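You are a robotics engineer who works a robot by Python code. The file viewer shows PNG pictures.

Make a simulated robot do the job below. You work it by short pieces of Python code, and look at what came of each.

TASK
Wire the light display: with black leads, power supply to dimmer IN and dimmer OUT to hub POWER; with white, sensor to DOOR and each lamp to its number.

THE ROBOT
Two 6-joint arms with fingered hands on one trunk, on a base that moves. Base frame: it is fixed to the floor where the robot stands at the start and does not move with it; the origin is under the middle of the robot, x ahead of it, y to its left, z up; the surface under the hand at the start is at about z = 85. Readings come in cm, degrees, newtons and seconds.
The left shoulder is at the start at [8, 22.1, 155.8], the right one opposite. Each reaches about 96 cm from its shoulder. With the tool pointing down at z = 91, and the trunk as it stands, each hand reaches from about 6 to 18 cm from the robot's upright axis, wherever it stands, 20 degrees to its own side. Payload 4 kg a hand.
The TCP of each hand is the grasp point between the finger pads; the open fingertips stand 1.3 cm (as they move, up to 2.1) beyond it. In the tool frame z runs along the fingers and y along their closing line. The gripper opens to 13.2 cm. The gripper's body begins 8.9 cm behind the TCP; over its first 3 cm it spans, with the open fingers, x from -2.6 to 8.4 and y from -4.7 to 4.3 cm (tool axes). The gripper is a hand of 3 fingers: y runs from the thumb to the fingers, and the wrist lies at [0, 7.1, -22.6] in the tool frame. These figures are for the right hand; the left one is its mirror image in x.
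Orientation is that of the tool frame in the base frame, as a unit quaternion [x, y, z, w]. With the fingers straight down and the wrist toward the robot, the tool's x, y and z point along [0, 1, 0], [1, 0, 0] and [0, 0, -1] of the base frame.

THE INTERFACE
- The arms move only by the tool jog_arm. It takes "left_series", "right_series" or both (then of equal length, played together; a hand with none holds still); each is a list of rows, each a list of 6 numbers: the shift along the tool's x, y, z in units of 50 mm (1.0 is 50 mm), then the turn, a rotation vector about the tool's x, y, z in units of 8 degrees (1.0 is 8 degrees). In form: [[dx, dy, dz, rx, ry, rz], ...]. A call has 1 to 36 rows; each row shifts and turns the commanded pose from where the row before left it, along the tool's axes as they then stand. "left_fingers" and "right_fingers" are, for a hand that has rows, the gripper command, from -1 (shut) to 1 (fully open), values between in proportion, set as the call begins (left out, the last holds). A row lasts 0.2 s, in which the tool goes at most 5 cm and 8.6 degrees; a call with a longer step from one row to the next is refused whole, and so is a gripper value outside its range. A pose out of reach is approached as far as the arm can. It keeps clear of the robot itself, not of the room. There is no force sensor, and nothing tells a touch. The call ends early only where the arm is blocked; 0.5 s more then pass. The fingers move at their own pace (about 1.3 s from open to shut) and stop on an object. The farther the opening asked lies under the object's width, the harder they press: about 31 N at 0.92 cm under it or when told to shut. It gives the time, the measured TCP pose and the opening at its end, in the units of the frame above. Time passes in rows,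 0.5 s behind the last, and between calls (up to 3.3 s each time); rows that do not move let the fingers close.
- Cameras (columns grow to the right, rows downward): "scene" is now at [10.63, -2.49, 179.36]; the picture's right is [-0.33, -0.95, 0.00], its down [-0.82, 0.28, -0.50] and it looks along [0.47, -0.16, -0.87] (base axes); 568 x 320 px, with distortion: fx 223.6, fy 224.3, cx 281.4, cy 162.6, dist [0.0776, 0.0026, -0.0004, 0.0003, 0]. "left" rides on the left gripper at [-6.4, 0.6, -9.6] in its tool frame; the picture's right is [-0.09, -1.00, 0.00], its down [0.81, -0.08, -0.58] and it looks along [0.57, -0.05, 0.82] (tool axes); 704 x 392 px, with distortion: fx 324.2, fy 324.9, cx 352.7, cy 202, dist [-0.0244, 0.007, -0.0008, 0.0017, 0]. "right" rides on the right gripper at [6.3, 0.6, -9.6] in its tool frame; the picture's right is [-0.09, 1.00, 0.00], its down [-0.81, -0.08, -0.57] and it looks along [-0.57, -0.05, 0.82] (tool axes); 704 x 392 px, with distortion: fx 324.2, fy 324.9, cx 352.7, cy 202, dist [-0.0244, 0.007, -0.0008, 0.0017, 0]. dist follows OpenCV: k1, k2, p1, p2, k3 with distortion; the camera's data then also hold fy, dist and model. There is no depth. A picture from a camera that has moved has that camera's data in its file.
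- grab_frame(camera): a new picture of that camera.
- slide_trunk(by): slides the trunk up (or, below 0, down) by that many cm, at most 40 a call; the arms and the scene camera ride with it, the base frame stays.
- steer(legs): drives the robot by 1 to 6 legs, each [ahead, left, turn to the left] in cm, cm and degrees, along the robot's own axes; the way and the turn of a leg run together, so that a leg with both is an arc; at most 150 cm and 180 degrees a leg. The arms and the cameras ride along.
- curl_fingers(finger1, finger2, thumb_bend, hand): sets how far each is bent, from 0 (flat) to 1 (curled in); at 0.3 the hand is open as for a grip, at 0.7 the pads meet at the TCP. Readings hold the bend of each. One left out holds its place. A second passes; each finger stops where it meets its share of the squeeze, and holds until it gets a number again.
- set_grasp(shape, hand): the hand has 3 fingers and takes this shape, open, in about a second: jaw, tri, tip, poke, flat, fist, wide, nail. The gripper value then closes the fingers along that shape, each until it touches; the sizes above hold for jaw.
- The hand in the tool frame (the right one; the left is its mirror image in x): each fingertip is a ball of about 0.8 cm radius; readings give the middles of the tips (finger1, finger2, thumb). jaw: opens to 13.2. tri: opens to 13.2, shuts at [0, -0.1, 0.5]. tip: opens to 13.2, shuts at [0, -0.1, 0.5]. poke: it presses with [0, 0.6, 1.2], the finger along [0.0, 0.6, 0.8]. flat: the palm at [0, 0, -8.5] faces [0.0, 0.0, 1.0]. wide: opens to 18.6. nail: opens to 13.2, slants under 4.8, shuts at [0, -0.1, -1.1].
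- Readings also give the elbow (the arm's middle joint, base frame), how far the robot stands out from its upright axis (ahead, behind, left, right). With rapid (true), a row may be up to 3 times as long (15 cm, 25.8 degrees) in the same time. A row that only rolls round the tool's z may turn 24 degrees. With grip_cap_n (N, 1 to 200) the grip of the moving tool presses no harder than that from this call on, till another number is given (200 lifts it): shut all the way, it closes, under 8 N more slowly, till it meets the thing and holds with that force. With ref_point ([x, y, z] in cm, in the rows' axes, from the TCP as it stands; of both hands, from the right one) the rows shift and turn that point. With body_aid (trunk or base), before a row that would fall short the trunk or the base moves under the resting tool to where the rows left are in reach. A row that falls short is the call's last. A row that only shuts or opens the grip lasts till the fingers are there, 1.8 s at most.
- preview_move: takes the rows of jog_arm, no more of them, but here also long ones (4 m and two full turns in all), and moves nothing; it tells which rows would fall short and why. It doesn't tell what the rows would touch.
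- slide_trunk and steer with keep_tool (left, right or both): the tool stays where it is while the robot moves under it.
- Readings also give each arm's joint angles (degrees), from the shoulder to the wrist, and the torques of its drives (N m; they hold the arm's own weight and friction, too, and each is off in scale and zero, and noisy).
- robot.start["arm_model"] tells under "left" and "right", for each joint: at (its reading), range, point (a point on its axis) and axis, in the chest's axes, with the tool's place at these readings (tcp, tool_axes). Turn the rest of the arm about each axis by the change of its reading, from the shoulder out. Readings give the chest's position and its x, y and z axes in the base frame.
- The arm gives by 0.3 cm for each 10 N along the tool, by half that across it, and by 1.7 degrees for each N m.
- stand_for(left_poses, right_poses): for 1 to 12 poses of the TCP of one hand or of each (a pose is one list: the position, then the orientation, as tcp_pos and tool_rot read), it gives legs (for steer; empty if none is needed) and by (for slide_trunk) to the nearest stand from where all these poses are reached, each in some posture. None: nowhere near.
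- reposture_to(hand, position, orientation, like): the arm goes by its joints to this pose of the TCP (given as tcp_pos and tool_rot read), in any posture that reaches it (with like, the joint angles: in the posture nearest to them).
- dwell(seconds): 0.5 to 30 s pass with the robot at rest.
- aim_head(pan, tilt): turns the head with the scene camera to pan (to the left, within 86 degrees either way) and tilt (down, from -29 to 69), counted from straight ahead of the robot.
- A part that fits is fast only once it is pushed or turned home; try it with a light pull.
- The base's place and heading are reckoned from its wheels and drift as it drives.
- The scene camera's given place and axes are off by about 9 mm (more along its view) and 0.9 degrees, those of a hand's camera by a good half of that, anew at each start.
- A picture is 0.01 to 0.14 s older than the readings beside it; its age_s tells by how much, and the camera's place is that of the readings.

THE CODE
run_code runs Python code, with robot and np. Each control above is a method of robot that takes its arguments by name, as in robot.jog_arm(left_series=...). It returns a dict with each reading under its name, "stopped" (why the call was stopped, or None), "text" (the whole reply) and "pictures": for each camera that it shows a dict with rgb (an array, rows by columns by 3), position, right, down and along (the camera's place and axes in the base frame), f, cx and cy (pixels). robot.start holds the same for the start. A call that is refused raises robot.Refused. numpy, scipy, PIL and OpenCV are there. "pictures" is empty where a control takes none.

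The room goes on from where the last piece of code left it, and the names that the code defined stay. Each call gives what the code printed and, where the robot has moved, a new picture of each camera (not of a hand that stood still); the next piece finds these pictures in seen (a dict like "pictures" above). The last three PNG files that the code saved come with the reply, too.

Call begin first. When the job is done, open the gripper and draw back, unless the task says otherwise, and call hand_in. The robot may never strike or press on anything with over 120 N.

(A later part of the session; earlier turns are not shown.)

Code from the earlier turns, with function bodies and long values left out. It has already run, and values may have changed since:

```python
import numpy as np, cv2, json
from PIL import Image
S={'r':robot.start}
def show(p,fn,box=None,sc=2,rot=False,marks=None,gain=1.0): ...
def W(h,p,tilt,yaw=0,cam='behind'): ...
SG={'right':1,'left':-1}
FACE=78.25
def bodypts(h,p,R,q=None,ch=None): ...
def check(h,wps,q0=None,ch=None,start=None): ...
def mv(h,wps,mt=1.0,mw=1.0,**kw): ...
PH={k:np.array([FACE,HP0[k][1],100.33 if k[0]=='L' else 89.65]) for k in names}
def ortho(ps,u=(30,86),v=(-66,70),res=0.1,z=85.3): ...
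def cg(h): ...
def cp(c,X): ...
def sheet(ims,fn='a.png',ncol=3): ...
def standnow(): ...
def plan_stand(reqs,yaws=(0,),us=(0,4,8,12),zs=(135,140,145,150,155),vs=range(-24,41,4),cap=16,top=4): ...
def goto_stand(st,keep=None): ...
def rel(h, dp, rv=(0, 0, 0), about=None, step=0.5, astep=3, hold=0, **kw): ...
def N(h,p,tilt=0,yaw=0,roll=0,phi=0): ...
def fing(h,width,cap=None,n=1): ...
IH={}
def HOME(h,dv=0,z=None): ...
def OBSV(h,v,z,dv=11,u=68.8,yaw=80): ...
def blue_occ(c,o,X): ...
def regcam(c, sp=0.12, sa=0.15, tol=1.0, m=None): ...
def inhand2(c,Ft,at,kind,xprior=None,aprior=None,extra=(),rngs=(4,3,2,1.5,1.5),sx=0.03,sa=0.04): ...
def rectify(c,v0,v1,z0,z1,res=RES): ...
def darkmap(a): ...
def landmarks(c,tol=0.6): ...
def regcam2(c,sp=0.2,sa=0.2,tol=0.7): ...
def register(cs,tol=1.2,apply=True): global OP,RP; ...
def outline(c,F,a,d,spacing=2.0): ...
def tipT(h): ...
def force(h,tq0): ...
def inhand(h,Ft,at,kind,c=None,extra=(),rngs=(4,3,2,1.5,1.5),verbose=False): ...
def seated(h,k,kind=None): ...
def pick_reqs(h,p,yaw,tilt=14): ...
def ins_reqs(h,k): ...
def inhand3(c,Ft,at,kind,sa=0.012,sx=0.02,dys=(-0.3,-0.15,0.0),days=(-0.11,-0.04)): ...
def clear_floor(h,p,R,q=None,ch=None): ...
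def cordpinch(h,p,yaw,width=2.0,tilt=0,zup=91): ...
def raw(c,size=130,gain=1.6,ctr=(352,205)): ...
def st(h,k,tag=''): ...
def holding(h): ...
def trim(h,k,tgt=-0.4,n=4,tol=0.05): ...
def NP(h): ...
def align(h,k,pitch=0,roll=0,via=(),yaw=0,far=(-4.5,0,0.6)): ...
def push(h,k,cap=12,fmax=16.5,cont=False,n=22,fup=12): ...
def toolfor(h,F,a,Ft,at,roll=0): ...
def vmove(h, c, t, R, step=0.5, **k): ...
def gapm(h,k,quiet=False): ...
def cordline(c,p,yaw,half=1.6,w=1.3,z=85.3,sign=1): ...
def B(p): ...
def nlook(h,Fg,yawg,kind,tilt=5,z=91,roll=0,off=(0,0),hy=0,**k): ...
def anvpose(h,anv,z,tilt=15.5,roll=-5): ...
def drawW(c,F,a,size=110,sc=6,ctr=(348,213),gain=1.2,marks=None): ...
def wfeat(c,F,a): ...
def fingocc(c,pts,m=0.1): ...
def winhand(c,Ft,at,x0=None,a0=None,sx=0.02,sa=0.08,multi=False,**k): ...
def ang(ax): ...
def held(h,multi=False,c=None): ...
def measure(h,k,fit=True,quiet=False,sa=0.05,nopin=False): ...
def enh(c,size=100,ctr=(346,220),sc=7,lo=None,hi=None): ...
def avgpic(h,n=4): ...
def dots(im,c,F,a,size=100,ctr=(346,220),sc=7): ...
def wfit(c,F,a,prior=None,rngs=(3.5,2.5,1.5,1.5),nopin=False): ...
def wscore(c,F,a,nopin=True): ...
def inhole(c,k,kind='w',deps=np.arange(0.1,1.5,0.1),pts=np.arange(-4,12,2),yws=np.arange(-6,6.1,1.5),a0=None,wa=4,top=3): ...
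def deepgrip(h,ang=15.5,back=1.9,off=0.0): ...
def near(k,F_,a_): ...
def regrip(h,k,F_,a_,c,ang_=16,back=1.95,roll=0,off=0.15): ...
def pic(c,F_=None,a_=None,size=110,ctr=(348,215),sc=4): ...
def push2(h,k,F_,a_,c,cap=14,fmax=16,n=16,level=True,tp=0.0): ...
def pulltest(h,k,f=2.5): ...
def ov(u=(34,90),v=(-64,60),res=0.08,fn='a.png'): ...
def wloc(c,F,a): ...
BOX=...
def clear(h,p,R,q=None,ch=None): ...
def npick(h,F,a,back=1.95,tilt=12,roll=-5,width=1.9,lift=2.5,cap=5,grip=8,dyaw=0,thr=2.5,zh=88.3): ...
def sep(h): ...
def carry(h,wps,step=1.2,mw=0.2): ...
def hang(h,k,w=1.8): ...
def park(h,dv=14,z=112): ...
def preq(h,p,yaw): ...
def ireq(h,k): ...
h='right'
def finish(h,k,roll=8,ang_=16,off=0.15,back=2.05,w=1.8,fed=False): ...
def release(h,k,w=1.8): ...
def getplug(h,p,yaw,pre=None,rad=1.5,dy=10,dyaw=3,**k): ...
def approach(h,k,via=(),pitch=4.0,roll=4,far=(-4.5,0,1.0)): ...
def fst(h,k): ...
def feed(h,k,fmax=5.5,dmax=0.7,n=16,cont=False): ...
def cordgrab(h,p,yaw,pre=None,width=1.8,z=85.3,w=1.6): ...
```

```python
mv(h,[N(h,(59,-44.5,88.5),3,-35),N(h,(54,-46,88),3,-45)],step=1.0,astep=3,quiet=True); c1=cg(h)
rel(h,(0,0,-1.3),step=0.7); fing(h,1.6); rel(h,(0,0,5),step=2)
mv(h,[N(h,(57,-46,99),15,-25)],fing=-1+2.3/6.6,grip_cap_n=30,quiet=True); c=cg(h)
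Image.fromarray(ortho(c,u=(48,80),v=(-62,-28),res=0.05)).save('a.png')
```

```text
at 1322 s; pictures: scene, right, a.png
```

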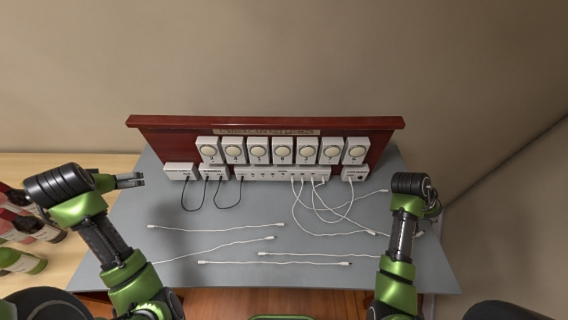

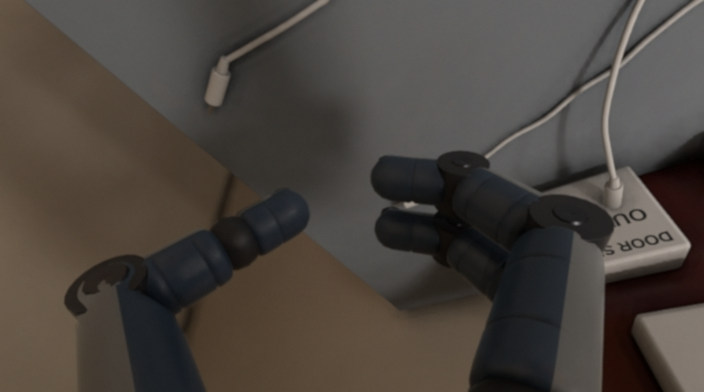

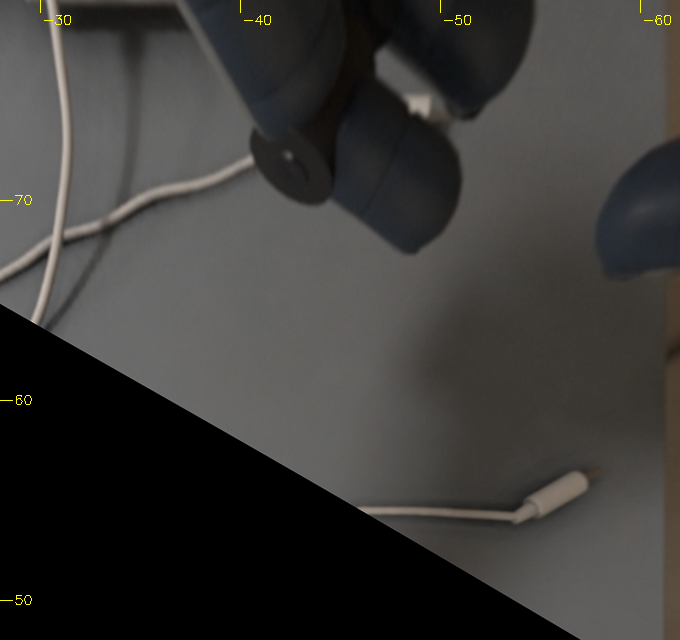

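```python
def ireq(h,k):
    _,v,z=PH[k]; t=19 if k[0]=='L' else 16
    return [(h,N(h,(76.3,v,z+0.2),t,5*SG[h],3)),(h,N(h,(75.5,v,z+0.4),12,5*SG[h],2)),(h,N(h,(70,v,z+4),t+2,5*SG[h],3))]
stn=plan_stand(preq(h,(55,-55.5),-57)+ireq(h,'L7')+ireq(h,'L5')+[(h,N(h,(60,-30,100),14,0))],us=(6,9,12),zs=(148,151,154,157),vs=range(-12,10,3),cap=20)
```

```text
now [  9.98  -2.65 147.23  -0.14] 9 [(21, (9, 0, 154, 0)), (20, (12, 0, 154, 0)), (23, (12, 3, 154, 0)), (22, (12, 6, 151, 0))]
at 1322 s; pictures: none, as the robot has not moved
```

```python
goto_stand((11,1,153,0)); register([cg('left')],tol=1.5)
getplug(h,(56.1,-57.1),-57)
```

```text
stand [ 11.09   0.97 153.08  -0.14] [51.9, 29.0, 54.4, 50.3]
register n [14] d [-0.07  0.23  0.1  -0.19] rms 0.11
fit inliers [(86, 105)] bias [0.4] 
located [ 56.09 -56.8   85.67] yaw -59.5 score 0.24
touch 9 [ 55.19 -54.97  86.  ] 4.0
pre [-1.99 -0.26 -0.53] [-0.99 -0.05  0.13] lifted [-1.94 -0.24 -0.3 ] [-0.98 -0.07  0.18] [(58, 75)] [6, 15, 11, 4, 5, 8, 0, 4, 5] [[1.19, 1.03, -1.14], [-1.14, 0.95, -1.09], [-0.03, -1.19, -1.31]]
sep 2.18
at 1339 s; pictures: scene, right, left, a.png
```

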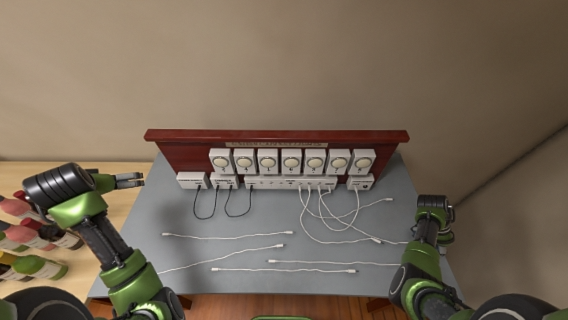

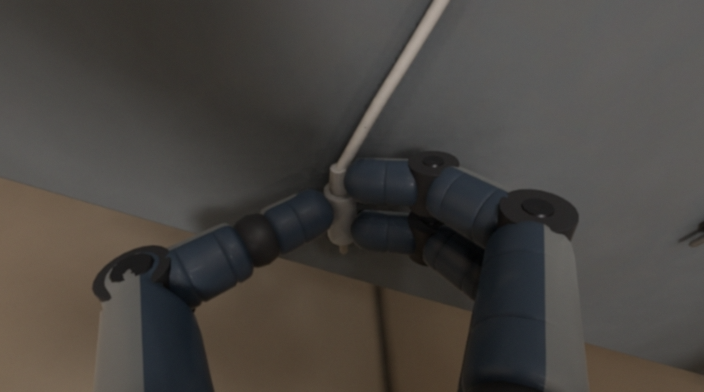

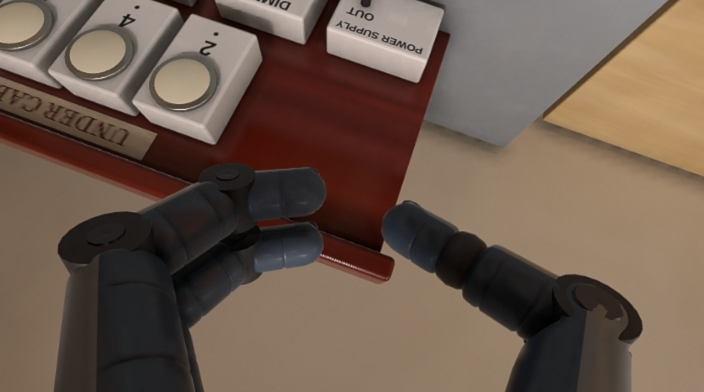

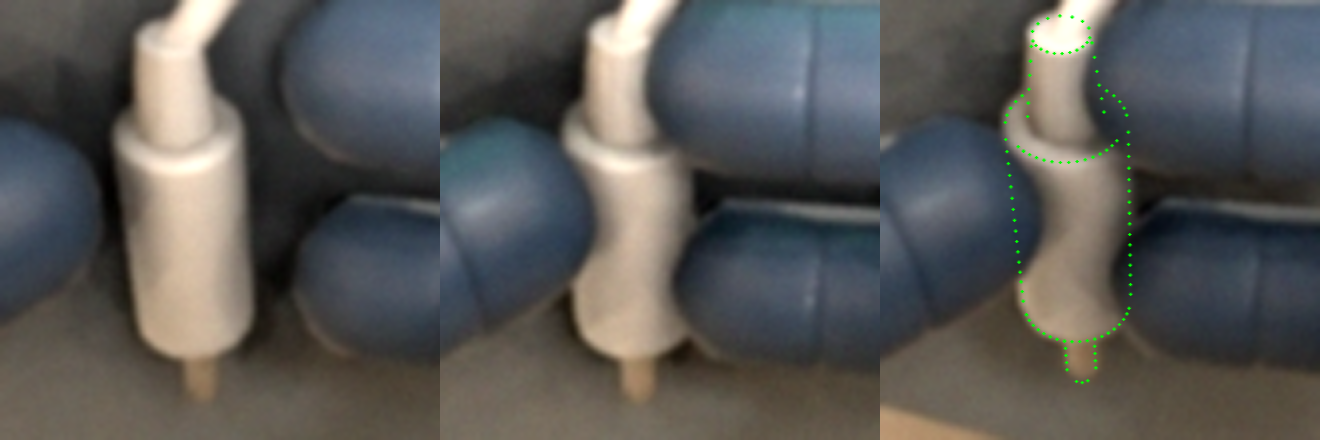

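```python
via=[N(h,(55,-50,90),9,-45,0),N(h,(54,-42,95),11,-25,0),N(h,(56,-32,100),13,-10,0),N(h,(63,-24,102),14,0,0)]
ok=approach(h,'L7',via,pitch=4,roll=0,far=(-4.5,0,0.5)); print(ok)
```

```text
sep [2.21, 2.21, 2.21, 2.21, 2.21, 2.21]
tip-hole [-2.05  0.22  0.34] yaw 0.5 pitch 4.4 Ft [-1.92 -0.26 -0.26] [-0.98 -0.06  0.18] [(42, 65)] [9, 14, 5, 6, 3, 0, 0, 0, 5] lm 22 rms 0.12
tip-hole [-0.73  0.02  0.34] yaw 0.7 pitch 3.3 Ft [-1.92 -0.22 -0.23] [-0.98 -0.05  0.19] [(50, 69)] [8, 15, 5, 6, 7, 0, 3, 1, 5] lm 23 rms 0.22
clear 0.73 5
True
at 1353 s; pictures: scene, right, b.png
```

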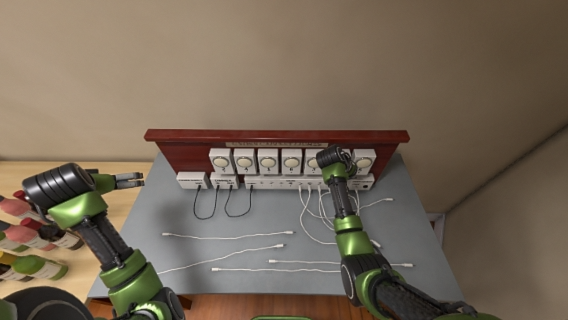

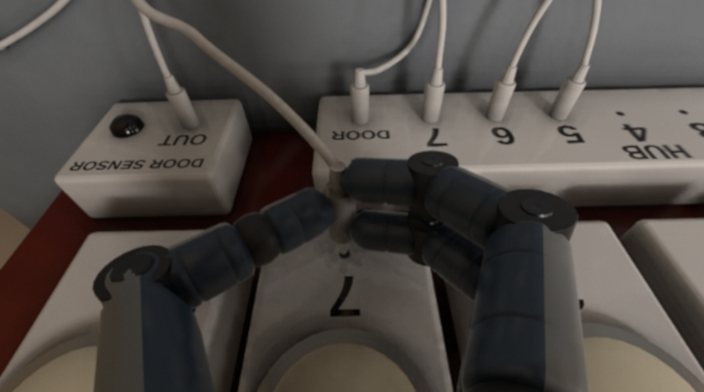

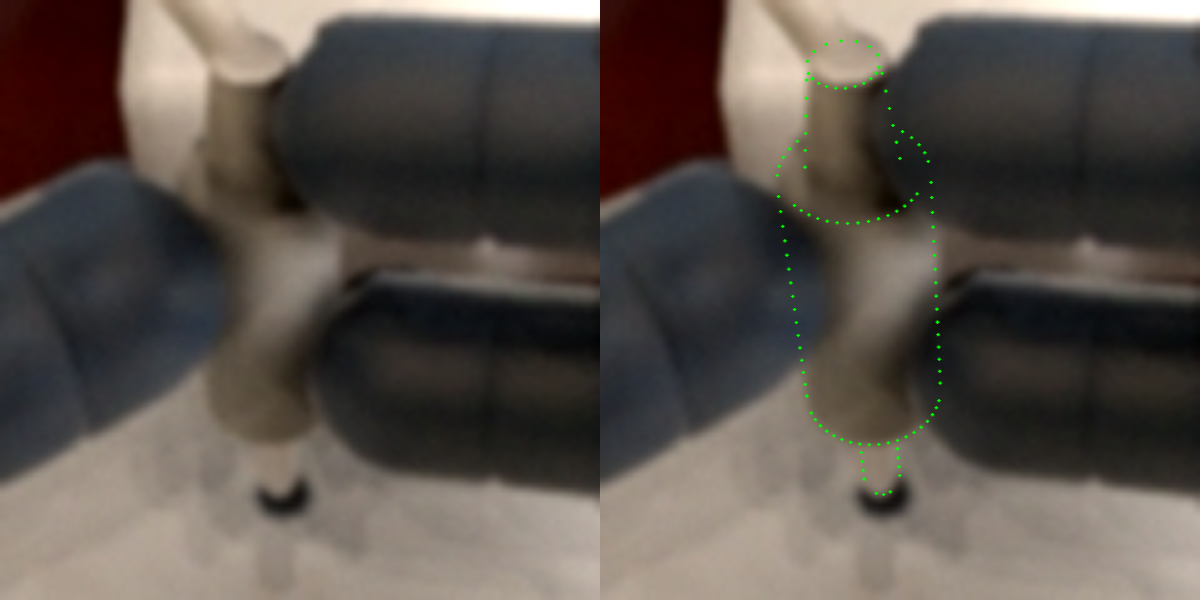

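```python
w=W('left',(62,8,110),62,-55); print(check('left',[w]))
```

```text
{'margin': 14.5, 'jump': 4.7, 'err': 0.0, 'minq6': 35, 'table': 23.09, 'wall': 10.91, 'q': array([  -5.4,  -18. ,    0. ,  121.2,   10. ,  -35. , -119.4])}
at 1353 s; pictures: none, as the robot has not moved
```

```python
w=[W('left',(58,18,112),55,-50),W('left',(67,3,110),50,-78)]; print(check('left',w))
mv('left',w,fing=0.2,quiet=True)
cl_=regcam2(cg('left')); cr=regcam2(cg(h)); print(len(cl_['m']),cl_['dx'])
X,r_=bodypts(h,cr['t'],cr['R']); th=np.linspace(0,2*np.pi,24)
ring=np.vstack([B(np.c_[np.full(24,uu),PH[k][1]+rr*np.cos(th),107.5+rr*np.sin(th)]) for k in ('L7','L3','L6') for uu,rr in ((77.3,3.3),)])
ce=cp(cl_,B([76,-15,108]))[0].astype(int); print(ce)
Image.fromarray(show(cl_,None,box=(ce[0]-110,ce[1]-90,ce[0]+110,ce[1]+110),sc=5,gain=1.5,marks=cp(cl_,np.vstack([X[4:8],ring[::2]])))).save('a.png')
```

```text
{'margin': 12.4, 'jump': 5.0, 'err': 0.0, 'minq6': 48, 'table': 23.96, 'wall': 4.15, 'q': array([  -6.5,    1.4,    0. ,  109.4,   25.4,  -55.4, -145.8])}
8 [-0.15  0.17 -0.08 -0.23  0.11 -0.02]
[396 203]
at 1357 s; pictures: scene, left, a.png
```

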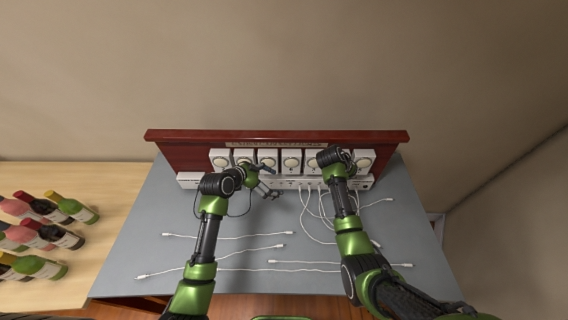

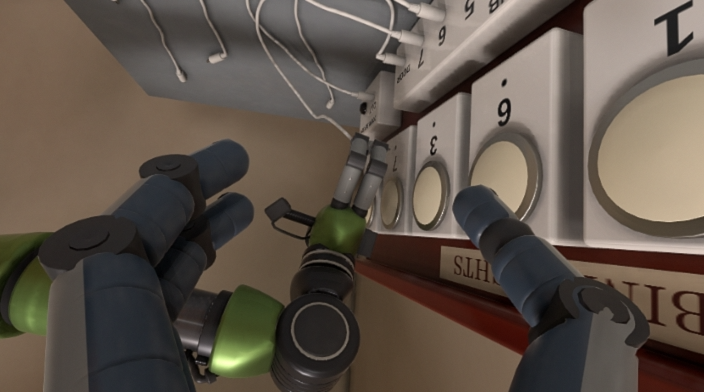

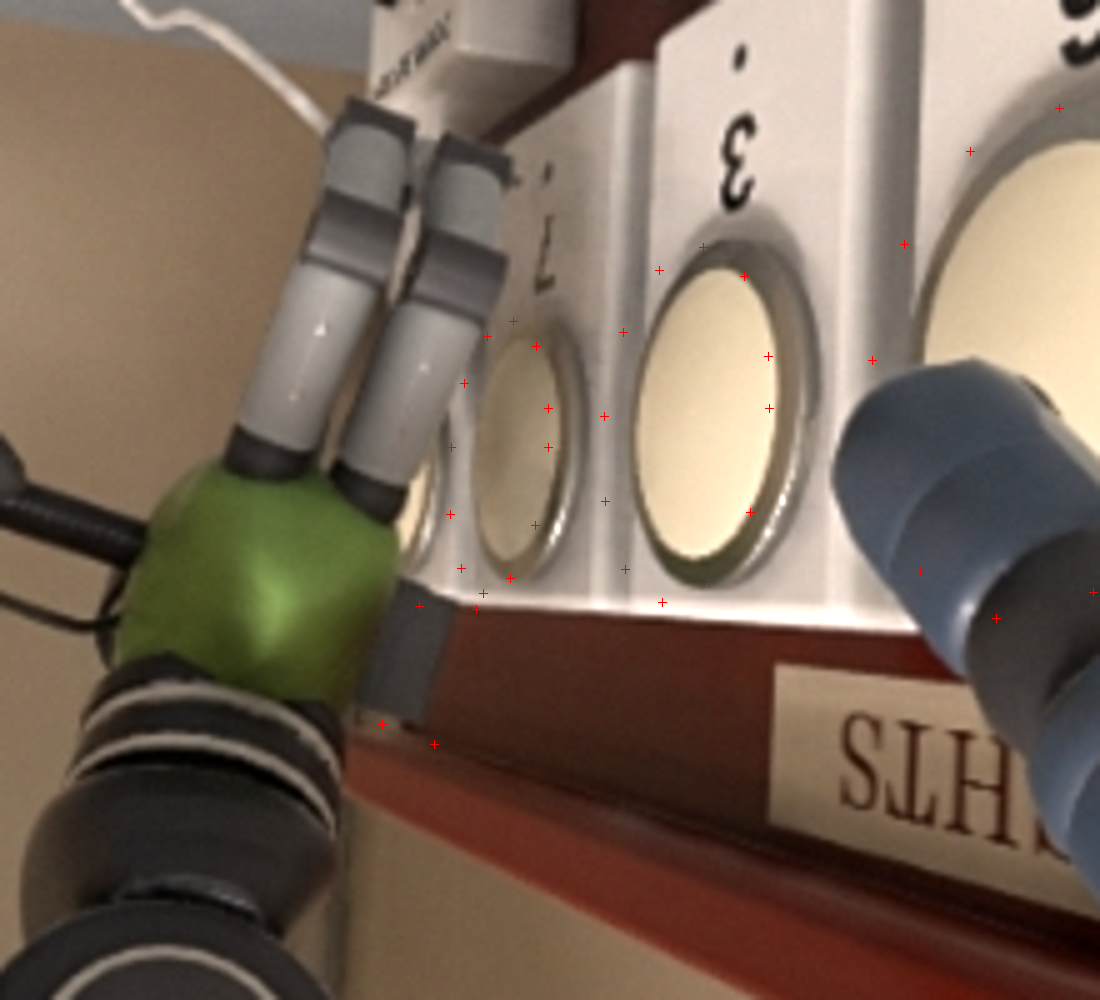

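```python
BOX=BOX[:3]+[((FACE,-35.5,97.3),(83,30,112.3)),BOX[4]]+[((77.5,PH['L%d'%i][1]-3.0,104.4),(79,PH['L%d'%i][1]+3.0,110.6)) for i in range(1,8)]
BLO=np.array([b[0] for b in BOX]);BHI=np.array([b[1] for b in BOX])
mv('left',[W('left',(58,18,112),55,-50),HOME('left',dv=14,z=114)],fing=-1+2.3/6.6,quiet=True)
print(sep(h)); e,ax,im,c,ih=measure(h,'L7'); IH[h]=ih+('w',)
finish(h,'L7',roll=2,ang_=18)
```

```text
2.215
tip-hole [-0.77 -0.03  0.39] yaw -0.0 pitch 4.0 Ft [-1.92 -0.22 -0.23] [-0.98 -0.06  0.18] [(46, 70)] [4, 14, 10, 0, 8, 1, 3, 2, 4] lm 23 rms 0.24
e [-0.29 -0.06  0.04] F [0. 0. 0.] yaw -0.0 pitch 3.9 clear 0.78 lm 21 sep 2.21
e [-0.03 -0.02 -0.  ] F [ 1.2 -0.5 -1.3] yaw -0.0 pitch 3.8 clear 0.52 lm 20 sep 2.21
e [ 0.17 -0.01 -0.02] F [-0.7  0.4  0.1] yaw -0.0 pitch 3.8 clear 0.34 lm 20 sep 2.21
e [ 0.3   0.02 -0.04] F [-2.  -0.1 -0.8] yaw -0.0 pitch 3.8 clear 0.25 lm 20 sep 2.21
e [ 0.38 -0.02 -0.02] F [-3.5  1.  -0.8] yaw -0.0 pitch 3.8 clear 0.24 lm 20 sep 2.09
e [ 0.45  0.02 -0.02] F [-5.6  0.3 -0.8] yaw -0.0 pitch 3.8 clear 0.25 lm 20 sep 2.09
e [ 0.46  0.03 -0.01] F [-5.6  0.2 -1. ] yaw -0.0 pitch 3.8 clear 0.25 lm 20 sep 2.09
e [0.47 0.05 0.04] F [-3.7 -0.6 -2.6] yaw -0.0 pitch 3.8 clear 0.30 lm 20 sep 2.09
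e [0.77 0.03 0.19] F [-4.  -0.1 -1. ] yaw -0.0 pitch 3.8 clear 0.39 lm 20 sep 2.08
inhole gap 0.57 yaw -1.1 pitch 3.6 [(41, 91)] [0, 11, 11, 0, 12, 0, 0, 5, 2] Ft [-1.94 -0.34 -0.1 ] [-0.98 -0.08  0.18] lm 21
inhole gap 0.86 yaw -1.1 pitch 0.2 [(60, 91)] [8, 2, 11, 10, 16, 0, 0, 4, 9] Ft [-1.71 -0.14 -0.47] [-0.93 -0.09  0.36] lm 19
inhole gap 1.19 yaw -1.2 pitch -2.9 [(67, 86)] [9, 7, 11, 4, 28, 0, 0, 2, 6] Ft [-1.62 -0.03 -0.62] [-0.93 -0.09  0.37] lm 19
inhole gap 1.22 yaw -0.0 pitch -3.8 [(38, 61)] [9, 3, 11, 3, 10, 0, 0, 1, 1] Ft [-1.62 -0.06 -0.63] [-0.92 -0.07  0.38] lm 19
[[1.21, 1.0, -1.12], [-1.27, 1.06, -1.0], [-0.01, -1.04, -1.16]]
gap 1.19 off [-0.01  0.01] yaw -0.0 pitch 0.6 F [0. 0. 0.] clear 0.93 lm 18
gap 1.18 off [-0.03  0.02] yaw -0.0 pitch 0.6 F [-2.9  0.4 -0.9] clear 0.91 lm 18
gap 1.02 off [-0.01  0.05] yaw -0.0 pitch 0.4 F [-4.9 -0.8 -2. ] clear 0.76 lm 19
gap 0.88 off [-0.03  0.06] yaw -0.0 pitch 0.4 F [-8.7  0.6 -0.6] clear 0.62 lm 19
gap 0.79 off [-0.05  0.02] yaw -0.0 pitch 0.3 F [-10.5   1.1  -0.2] clear 0.66 lm 19
gap 0.43 off [-0.05  0.04] yaw -0.0 pitch 0.4 F [-8.5  0.9 -0.3] clear 0.22 lm 19
gap 0.40 off [-0.04  0.06] yaw -0.0 pitch 0.4 F [-11.9   0.9  -0.2] clear 0.19 lm 19
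gap 0.35 off [-0.06  0.07] yaw -0.0 pitch 0.4 F [-14.7   0.6  -1.4] clear 0.14 lm 19
gap 0.31 off [-0.07  0.08] yaw -0.0 pitch 0.4 F [-17.4   1.1  -1.1] clear 0.10 lm 19
inhole gap 0.06 yaw -0.5 pitch 0.3 [(49, 72)] [7, 12, 11, 8, 5, 0, 0, 3, 3] Ft [-1.82 -0.01 -0.48] [-0.92 -0.07  0.38] lm 19
NOT HOME
pull: gap 0.33 F [-9.9 -1.4 -1.3]
STOP: pull
at 1379 s; pictures: scene, right, left, a.png
```

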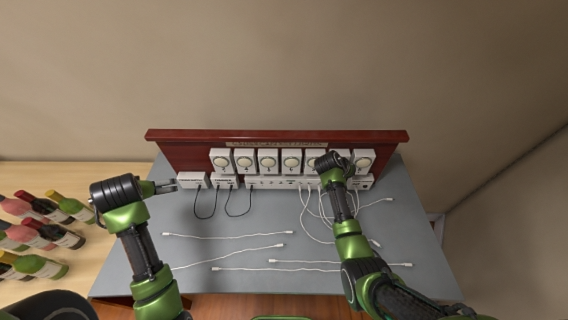

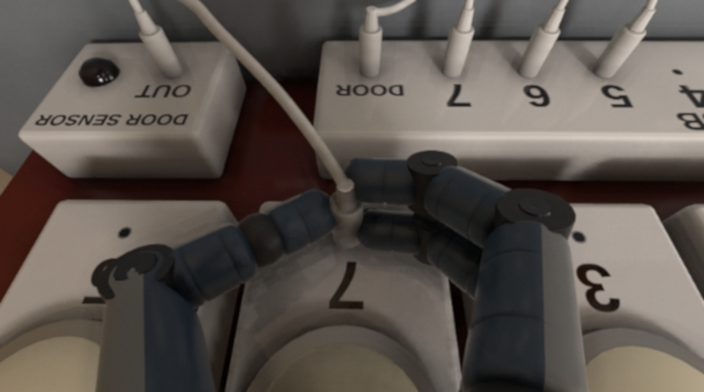

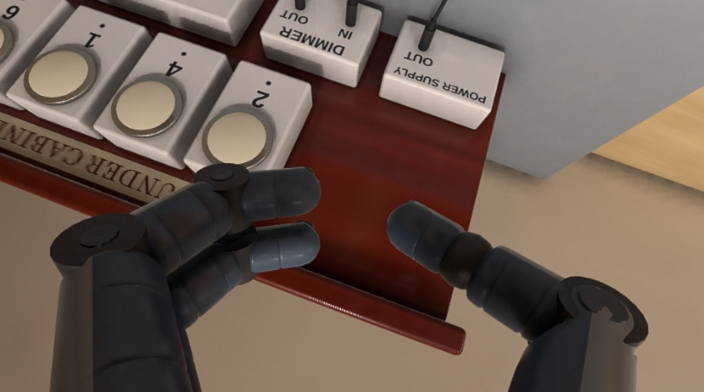

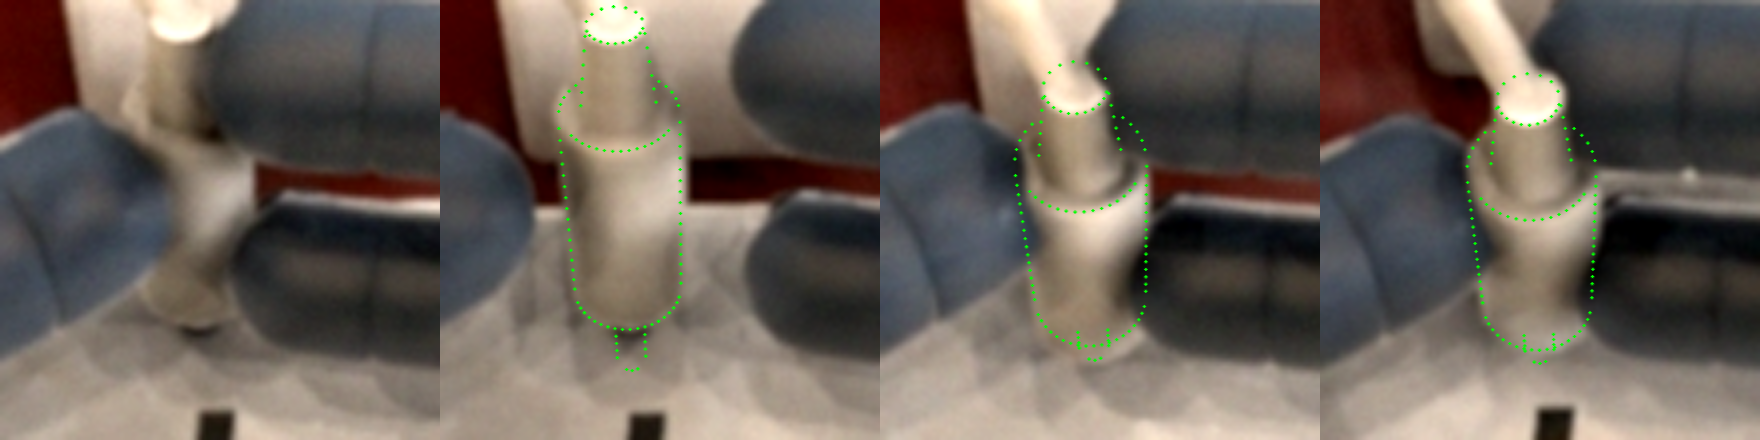

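```python
import time, inspect
import types
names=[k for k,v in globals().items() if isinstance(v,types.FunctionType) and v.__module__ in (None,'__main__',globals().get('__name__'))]
print(names)
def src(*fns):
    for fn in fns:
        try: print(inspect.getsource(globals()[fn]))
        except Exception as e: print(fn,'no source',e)
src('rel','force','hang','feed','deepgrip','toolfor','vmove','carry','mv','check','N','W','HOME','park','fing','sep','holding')
```

```text
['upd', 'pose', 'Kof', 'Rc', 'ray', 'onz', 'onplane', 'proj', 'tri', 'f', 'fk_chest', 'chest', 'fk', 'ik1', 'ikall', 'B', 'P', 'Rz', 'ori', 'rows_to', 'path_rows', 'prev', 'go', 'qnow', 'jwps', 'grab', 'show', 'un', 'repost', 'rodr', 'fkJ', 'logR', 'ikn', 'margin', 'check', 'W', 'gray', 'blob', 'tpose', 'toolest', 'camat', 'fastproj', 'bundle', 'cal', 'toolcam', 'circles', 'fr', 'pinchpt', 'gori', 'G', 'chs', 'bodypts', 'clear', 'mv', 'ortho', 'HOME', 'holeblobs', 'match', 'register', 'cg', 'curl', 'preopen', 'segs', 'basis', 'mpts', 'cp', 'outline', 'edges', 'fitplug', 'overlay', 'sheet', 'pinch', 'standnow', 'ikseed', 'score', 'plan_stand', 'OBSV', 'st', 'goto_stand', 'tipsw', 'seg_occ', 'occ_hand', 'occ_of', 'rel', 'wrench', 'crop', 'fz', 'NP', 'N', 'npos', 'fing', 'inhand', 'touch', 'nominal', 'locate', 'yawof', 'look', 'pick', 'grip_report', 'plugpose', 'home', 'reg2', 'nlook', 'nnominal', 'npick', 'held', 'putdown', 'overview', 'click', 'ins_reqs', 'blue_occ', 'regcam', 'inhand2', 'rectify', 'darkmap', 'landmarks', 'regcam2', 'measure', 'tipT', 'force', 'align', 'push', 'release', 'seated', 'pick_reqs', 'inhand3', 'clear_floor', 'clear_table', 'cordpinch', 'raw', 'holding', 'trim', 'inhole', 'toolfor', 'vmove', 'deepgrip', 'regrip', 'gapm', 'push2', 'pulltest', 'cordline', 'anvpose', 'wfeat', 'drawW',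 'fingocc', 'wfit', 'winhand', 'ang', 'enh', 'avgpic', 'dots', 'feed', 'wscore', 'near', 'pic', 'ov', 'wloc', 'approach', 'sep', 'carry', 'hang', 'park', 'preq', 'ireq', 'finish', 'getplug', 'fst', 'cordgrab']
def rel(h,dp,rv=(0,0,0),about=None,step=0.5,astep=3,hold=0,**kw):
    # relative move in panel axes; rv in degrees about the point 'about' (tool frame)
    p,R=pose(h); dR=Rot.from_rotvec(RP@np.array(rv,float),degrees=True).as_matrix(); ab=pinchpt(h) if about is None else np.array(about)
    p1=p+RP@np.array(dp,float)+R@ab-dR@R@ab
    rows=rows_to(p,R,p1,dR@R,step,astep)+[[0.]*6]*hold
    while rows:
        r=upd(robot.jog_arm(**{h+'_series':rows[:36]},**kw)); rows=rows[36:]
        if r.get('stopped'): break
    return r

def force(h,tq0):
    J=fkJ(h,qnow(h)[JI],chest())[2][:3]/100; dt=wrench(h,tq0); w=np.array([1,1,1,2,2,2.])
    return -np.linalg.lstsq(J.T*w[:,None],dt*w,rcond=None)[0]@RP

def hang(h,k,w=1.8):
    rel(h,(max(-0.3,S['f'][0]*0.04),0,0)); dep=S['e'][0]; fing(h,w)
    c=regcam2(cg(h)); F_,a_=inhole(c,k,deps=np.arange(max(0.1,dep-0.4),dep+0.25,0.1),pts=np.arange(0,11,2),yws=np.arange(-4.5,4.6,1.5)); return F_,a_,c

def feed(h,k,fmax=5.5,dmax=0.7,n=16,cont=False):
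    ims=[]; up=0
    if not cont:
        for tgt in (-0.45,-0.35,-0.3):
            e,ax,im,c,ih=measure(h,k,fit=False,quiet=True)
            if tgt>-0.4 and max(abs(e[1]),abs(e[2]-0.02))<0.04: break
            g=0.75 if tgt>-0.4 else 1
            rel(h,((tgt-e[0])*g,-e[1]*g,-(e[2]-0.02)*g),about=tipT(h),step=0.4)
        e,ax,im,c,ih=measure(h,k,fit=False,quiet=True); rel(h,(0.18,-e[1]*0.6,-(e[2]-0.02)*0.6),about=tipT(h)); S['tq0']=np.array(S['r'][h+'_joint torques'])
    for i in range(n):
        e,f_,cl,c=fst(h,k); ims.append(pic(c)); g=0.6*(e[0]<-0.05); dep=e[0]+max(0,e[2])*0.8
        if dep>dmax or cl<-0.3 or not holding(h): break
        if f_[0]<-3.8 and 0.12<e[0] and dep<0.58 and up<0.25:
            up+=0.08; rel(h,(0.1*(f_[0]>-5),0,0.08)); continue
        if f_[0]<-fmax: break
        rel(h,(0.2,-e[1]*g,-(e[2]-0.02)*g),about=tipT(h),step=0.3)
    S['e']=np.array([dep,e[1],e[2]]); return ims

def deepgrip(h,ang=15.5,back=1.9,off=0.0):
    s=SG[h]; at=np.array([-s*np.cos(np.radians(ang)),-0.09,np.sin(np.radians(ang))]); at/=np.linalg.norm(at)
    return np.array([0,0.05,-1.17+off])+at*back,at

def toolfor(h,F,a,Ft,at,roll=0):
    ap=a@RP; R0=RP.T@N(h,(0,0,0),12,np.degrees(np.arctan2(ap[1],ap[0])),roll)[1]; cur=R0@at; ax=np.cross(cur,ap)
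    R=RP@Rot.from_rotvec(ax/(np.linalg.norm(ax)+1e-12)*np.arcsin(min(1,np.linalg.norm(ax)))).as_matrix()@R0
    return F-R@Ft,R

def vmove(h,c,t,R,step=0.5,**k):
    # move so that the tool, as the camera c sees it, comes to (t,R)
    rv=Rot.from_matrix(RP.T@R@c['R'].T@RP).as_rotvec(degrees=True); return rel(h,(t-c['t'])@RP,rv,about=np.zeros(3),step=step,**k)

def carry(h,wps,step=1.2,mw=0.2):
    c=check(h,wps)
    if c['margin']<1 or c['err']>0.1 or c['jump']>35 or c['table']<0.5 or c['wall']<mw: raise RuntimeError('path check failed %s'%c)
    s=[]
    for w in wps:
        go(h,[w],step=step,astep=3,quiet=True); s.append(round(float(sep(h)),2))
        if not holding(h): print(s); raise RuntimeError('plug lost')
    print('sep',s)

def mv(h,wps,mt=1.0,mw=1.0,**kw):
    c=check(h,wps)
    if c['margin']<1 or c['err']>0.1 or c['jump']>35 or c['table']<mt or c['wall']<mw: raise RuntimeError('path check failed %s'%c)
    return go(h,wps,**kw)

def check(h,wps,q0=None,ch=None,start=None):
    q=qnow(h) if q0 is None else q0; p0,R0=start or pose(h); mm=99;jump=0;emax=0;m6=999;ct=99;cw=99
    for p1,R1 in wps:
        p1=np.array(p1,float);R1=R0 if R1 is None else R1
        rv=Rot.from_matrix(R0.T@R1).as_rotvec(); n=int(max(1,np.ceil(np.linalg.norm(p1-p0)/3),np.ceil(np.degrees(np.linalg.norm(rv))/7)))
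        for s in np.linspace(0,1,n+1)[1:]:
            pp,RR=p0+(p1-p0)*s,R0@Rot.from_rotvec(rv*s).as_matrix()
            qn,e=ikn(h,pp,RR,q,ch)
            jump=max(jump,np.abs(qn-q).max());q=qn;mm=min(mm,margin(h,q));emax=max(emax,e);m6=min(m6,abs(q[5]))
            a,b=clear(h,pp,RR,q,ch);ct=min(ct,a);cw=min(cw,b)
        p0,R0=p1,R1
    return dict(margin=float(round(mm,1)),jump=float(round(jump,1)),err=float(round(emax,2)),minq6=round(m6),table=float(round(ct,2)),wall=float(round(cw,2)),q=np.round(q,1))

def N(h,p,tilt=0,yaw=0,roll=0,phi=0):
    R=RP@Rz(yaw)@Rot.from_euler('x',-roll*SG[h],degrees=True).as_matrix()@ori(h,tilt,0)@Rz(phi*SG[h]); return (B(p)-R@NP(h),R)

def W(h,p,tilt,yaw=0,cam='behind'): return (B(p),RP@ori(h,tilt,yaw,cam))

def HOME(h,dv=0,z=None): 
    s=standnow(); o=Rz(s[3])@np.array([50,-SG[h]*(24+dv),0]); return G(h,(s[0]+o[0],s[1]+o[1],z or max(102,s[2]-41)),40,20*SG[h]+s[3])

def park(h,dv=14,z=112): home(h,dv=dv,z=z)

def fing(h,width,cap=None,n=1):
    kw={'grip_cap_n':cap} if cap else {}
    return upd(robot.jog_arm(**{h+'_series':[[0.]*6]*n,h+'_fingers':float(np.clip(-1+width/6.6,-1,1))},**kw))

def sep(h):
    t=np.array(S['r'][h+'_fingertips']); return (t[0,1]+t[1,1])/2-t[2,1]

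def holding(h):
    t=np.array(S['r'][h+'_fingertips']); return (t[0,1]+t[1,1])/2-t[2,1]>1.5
at 1379 s; pictures: none, as the robot has not moved
```

```python
h='right';k='L7'
F_,a_,c=S['last']; IH[h]=(c['R'].T@(F_-c['t']),c['R'].T@a_,'w'); print(IH[h], S['f'])
ok=pulltest(h,k); print(ok)
c=regcam2(cg(h)); F_,a_=inhole(c,k,deps=(1.0,1.1,1.2,1.3,1.4),pts=(-4,-2,0,2,4),yws=(-1.5,0,1.5),wa=10)
sheet([pic(c),pic(c,F_,a_)],'a.png',2)
```

```text
(array([-1.82, -0.01, -0.48]), array([-0.92, -0.07,  0.38]), 'w') [-9.86 -1.36 -1.27]
pull: gap 0.19 F [ 2.6  0.2 -0.4]
True
inhole gap -0.05 yaw -0.4 pitch 1.3 [(41, 71)] [4, 14, 11, 7, 2, 0, 0, 3, 0] Ft [-2.03 -0.03 -0.35] [-0.93 -0.07  0.37] lm 19
at 1381 s; pictures: scene, a.png
```

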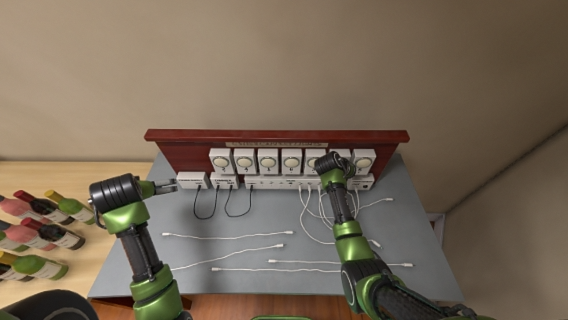

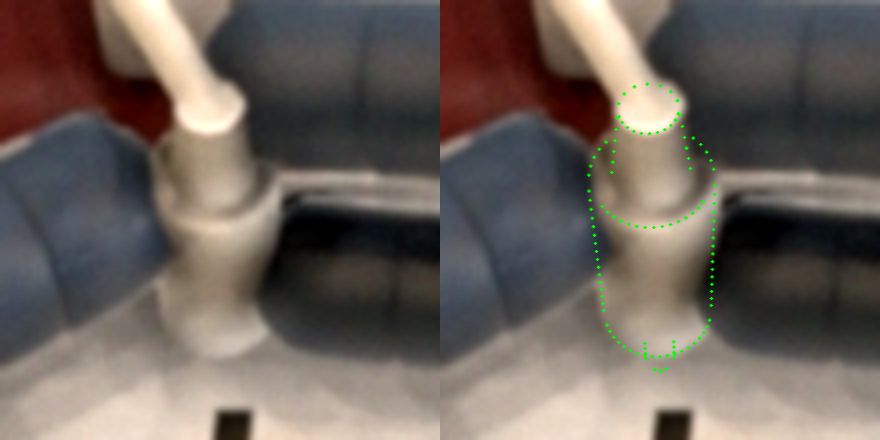

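```python
rel(h,(0.4,0,0)); S['f']=force(h,S['tq0']); out=release(h,k,1.8); sheet(out,'b.png',2)
rel(h,(-6,0,7),step=2.5); park(h,dv=20,z=112); ov(u=(34,84),v=(-64,60),res=0.07)
```

```text
inhole gap 0.28 yaw -0.3 pitch -2.5 [(63, 86)] [8, 0, 11, 10, 20, 0, 0, 4, 10] Ft [-1.48  0.05 -0.61] [-0.9  -0.07  0.43] lm 18
inhole gap 0.07 yaw -0.2 pitch -0.4 [(52, 93)] [12, 3, 11, 7, 7, 0, 0, 5, 7] Ft [-1.7   0.03  1.86] [-0.92 -0.07  0.4 ] lm 22
at 1389 s; pictures: scene, right, b.png, a.png
```

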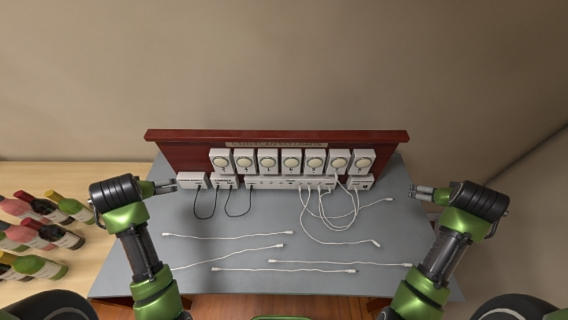

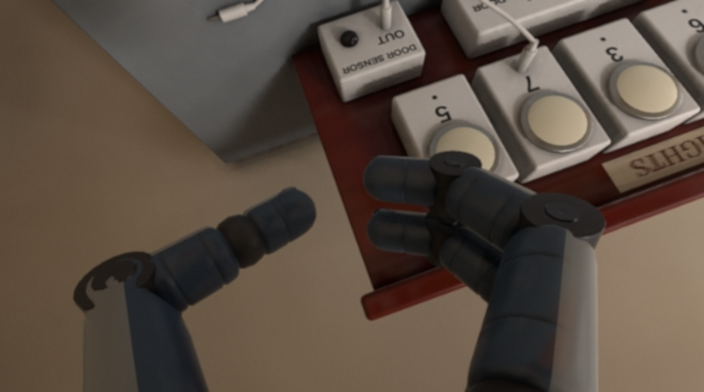

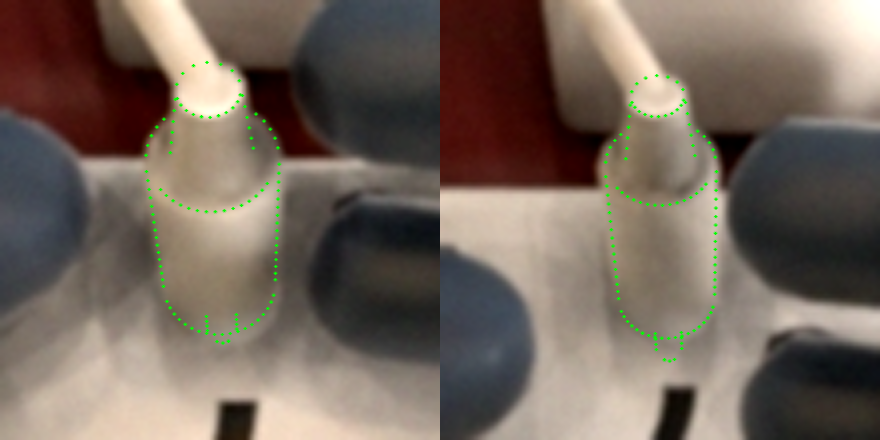

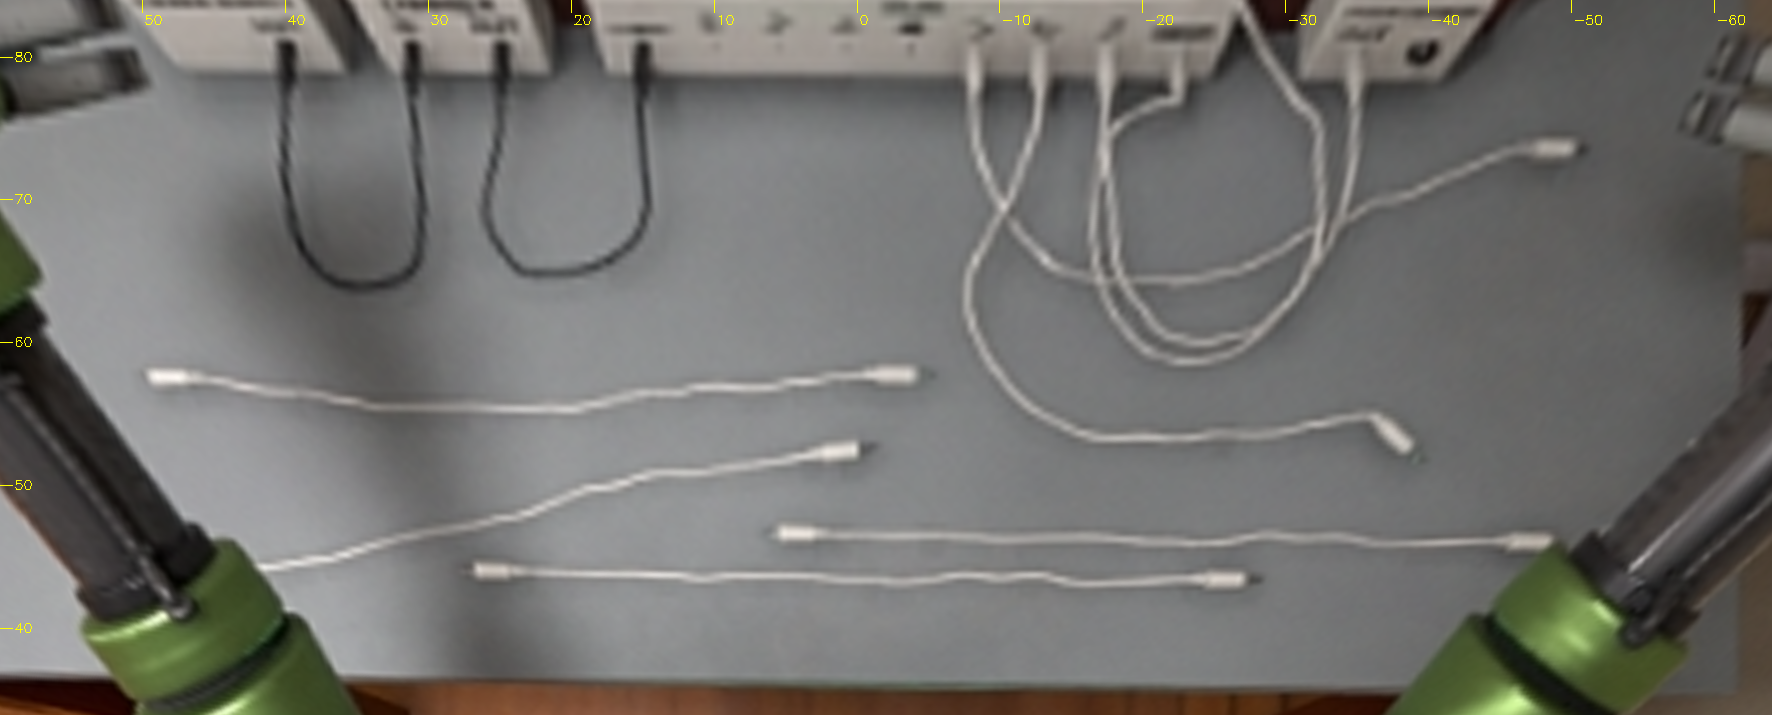

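```python
h='right'
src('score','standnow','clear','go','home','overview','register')
for p,yaw in [((70.3,-39),-65),((70.3,-39),-50),((71.5,-42),-65),((73.5,-48),-90),((73.5,-48),-75)]:
    for tilt in (3,):
        print(p,yaw,check(h,[N(h,(p[0]-8,p[1],100),12,yaw+15),N(h,(p[0],p[1],92),tilt,yaw),N(h,(p[0],p[1],86),tilt,yaw)]))
print(standnow())
```

```text
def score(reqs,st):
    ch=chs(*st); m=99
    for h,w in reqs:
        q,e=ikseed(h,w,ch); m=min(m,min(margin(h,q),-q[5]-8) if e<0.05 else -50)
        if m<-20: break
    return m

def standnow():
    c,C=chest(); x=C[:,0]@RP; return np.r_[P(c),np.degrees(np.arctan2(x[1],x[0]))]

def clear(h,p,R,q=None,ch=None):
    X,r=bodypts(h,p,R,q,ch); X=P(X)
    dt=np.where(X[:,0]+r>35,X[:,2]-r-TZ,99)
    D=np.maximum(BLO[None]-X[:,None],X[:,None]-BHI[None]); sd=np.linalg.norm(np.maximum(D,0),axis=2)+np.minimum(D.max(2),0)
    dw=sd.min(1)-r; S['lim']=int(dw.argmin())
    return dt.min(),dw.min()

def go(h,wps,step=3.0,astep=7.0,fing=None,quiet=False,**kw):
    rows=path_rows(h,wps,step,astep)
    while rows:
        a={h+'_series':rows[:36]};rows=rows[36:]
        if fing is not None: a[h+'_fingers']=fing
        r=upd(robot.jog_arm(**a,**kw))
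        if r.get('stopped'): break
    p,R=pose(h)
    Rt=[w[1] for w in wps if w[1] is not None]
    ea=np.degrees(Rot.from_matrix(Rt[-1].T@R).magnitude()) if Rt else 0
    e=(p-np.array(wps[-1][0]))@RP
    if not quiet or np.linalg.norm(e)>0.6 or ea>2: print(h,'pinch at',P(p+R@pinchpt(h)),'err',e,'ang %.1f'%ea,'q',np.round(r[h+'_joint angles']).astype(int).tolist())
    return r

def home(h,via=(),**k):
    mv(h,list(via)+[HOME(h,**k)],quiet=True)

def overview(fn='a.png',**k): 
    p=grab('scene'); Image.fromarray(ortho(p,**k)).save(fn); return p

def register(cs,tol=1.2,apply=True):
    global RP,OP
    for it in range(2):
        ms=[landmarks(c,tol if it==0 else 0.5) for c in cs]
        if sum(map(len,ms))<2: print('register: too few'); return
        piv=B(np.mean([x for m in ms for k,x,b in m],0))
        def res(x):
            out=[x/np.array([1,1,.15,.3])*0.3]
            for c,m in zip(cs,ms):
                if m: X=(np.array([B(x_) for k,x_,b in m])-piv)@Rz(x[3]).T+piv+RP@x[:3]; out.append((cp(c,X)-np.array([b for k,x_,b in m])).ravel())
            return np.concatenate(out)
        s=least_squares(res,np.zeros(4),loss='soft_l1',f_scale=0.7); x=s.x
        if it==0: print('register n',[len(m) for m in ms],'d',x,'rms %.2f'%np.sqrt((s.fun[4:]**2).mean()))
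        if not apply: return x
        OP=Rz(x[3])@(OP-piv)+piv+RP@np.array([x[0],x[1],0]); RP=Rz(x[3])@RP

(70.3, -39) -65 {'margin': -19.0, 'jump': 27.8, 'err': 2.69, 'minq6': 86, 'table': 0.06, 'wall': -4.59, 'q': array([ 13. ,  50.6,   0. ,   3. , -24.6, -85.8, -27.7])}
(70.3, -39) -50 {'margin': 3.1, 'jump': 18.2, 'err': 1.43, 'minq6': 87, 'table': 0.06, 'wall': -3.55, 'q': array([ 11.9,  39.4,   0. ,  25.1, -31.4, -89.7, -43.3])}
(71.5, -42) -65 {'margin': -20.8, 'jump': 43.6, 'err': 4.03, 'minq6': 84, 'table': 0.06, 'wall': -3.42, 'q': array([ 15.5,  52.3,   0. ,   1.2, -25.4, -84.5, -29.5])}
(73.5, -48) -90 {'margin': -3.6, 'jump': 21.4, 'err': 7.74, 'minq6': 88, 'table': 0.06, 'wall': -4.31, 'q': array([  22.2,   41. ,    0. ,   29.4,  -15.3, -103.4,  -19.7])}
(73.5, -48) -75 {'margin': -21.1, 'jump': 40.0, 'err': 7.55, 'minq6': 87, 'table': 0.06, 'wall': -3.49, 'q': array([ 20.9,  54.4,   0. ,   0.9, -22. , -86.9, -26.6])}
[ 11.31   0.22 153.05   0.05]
at 1389 s; pictures: none, as the robot has not moved
```

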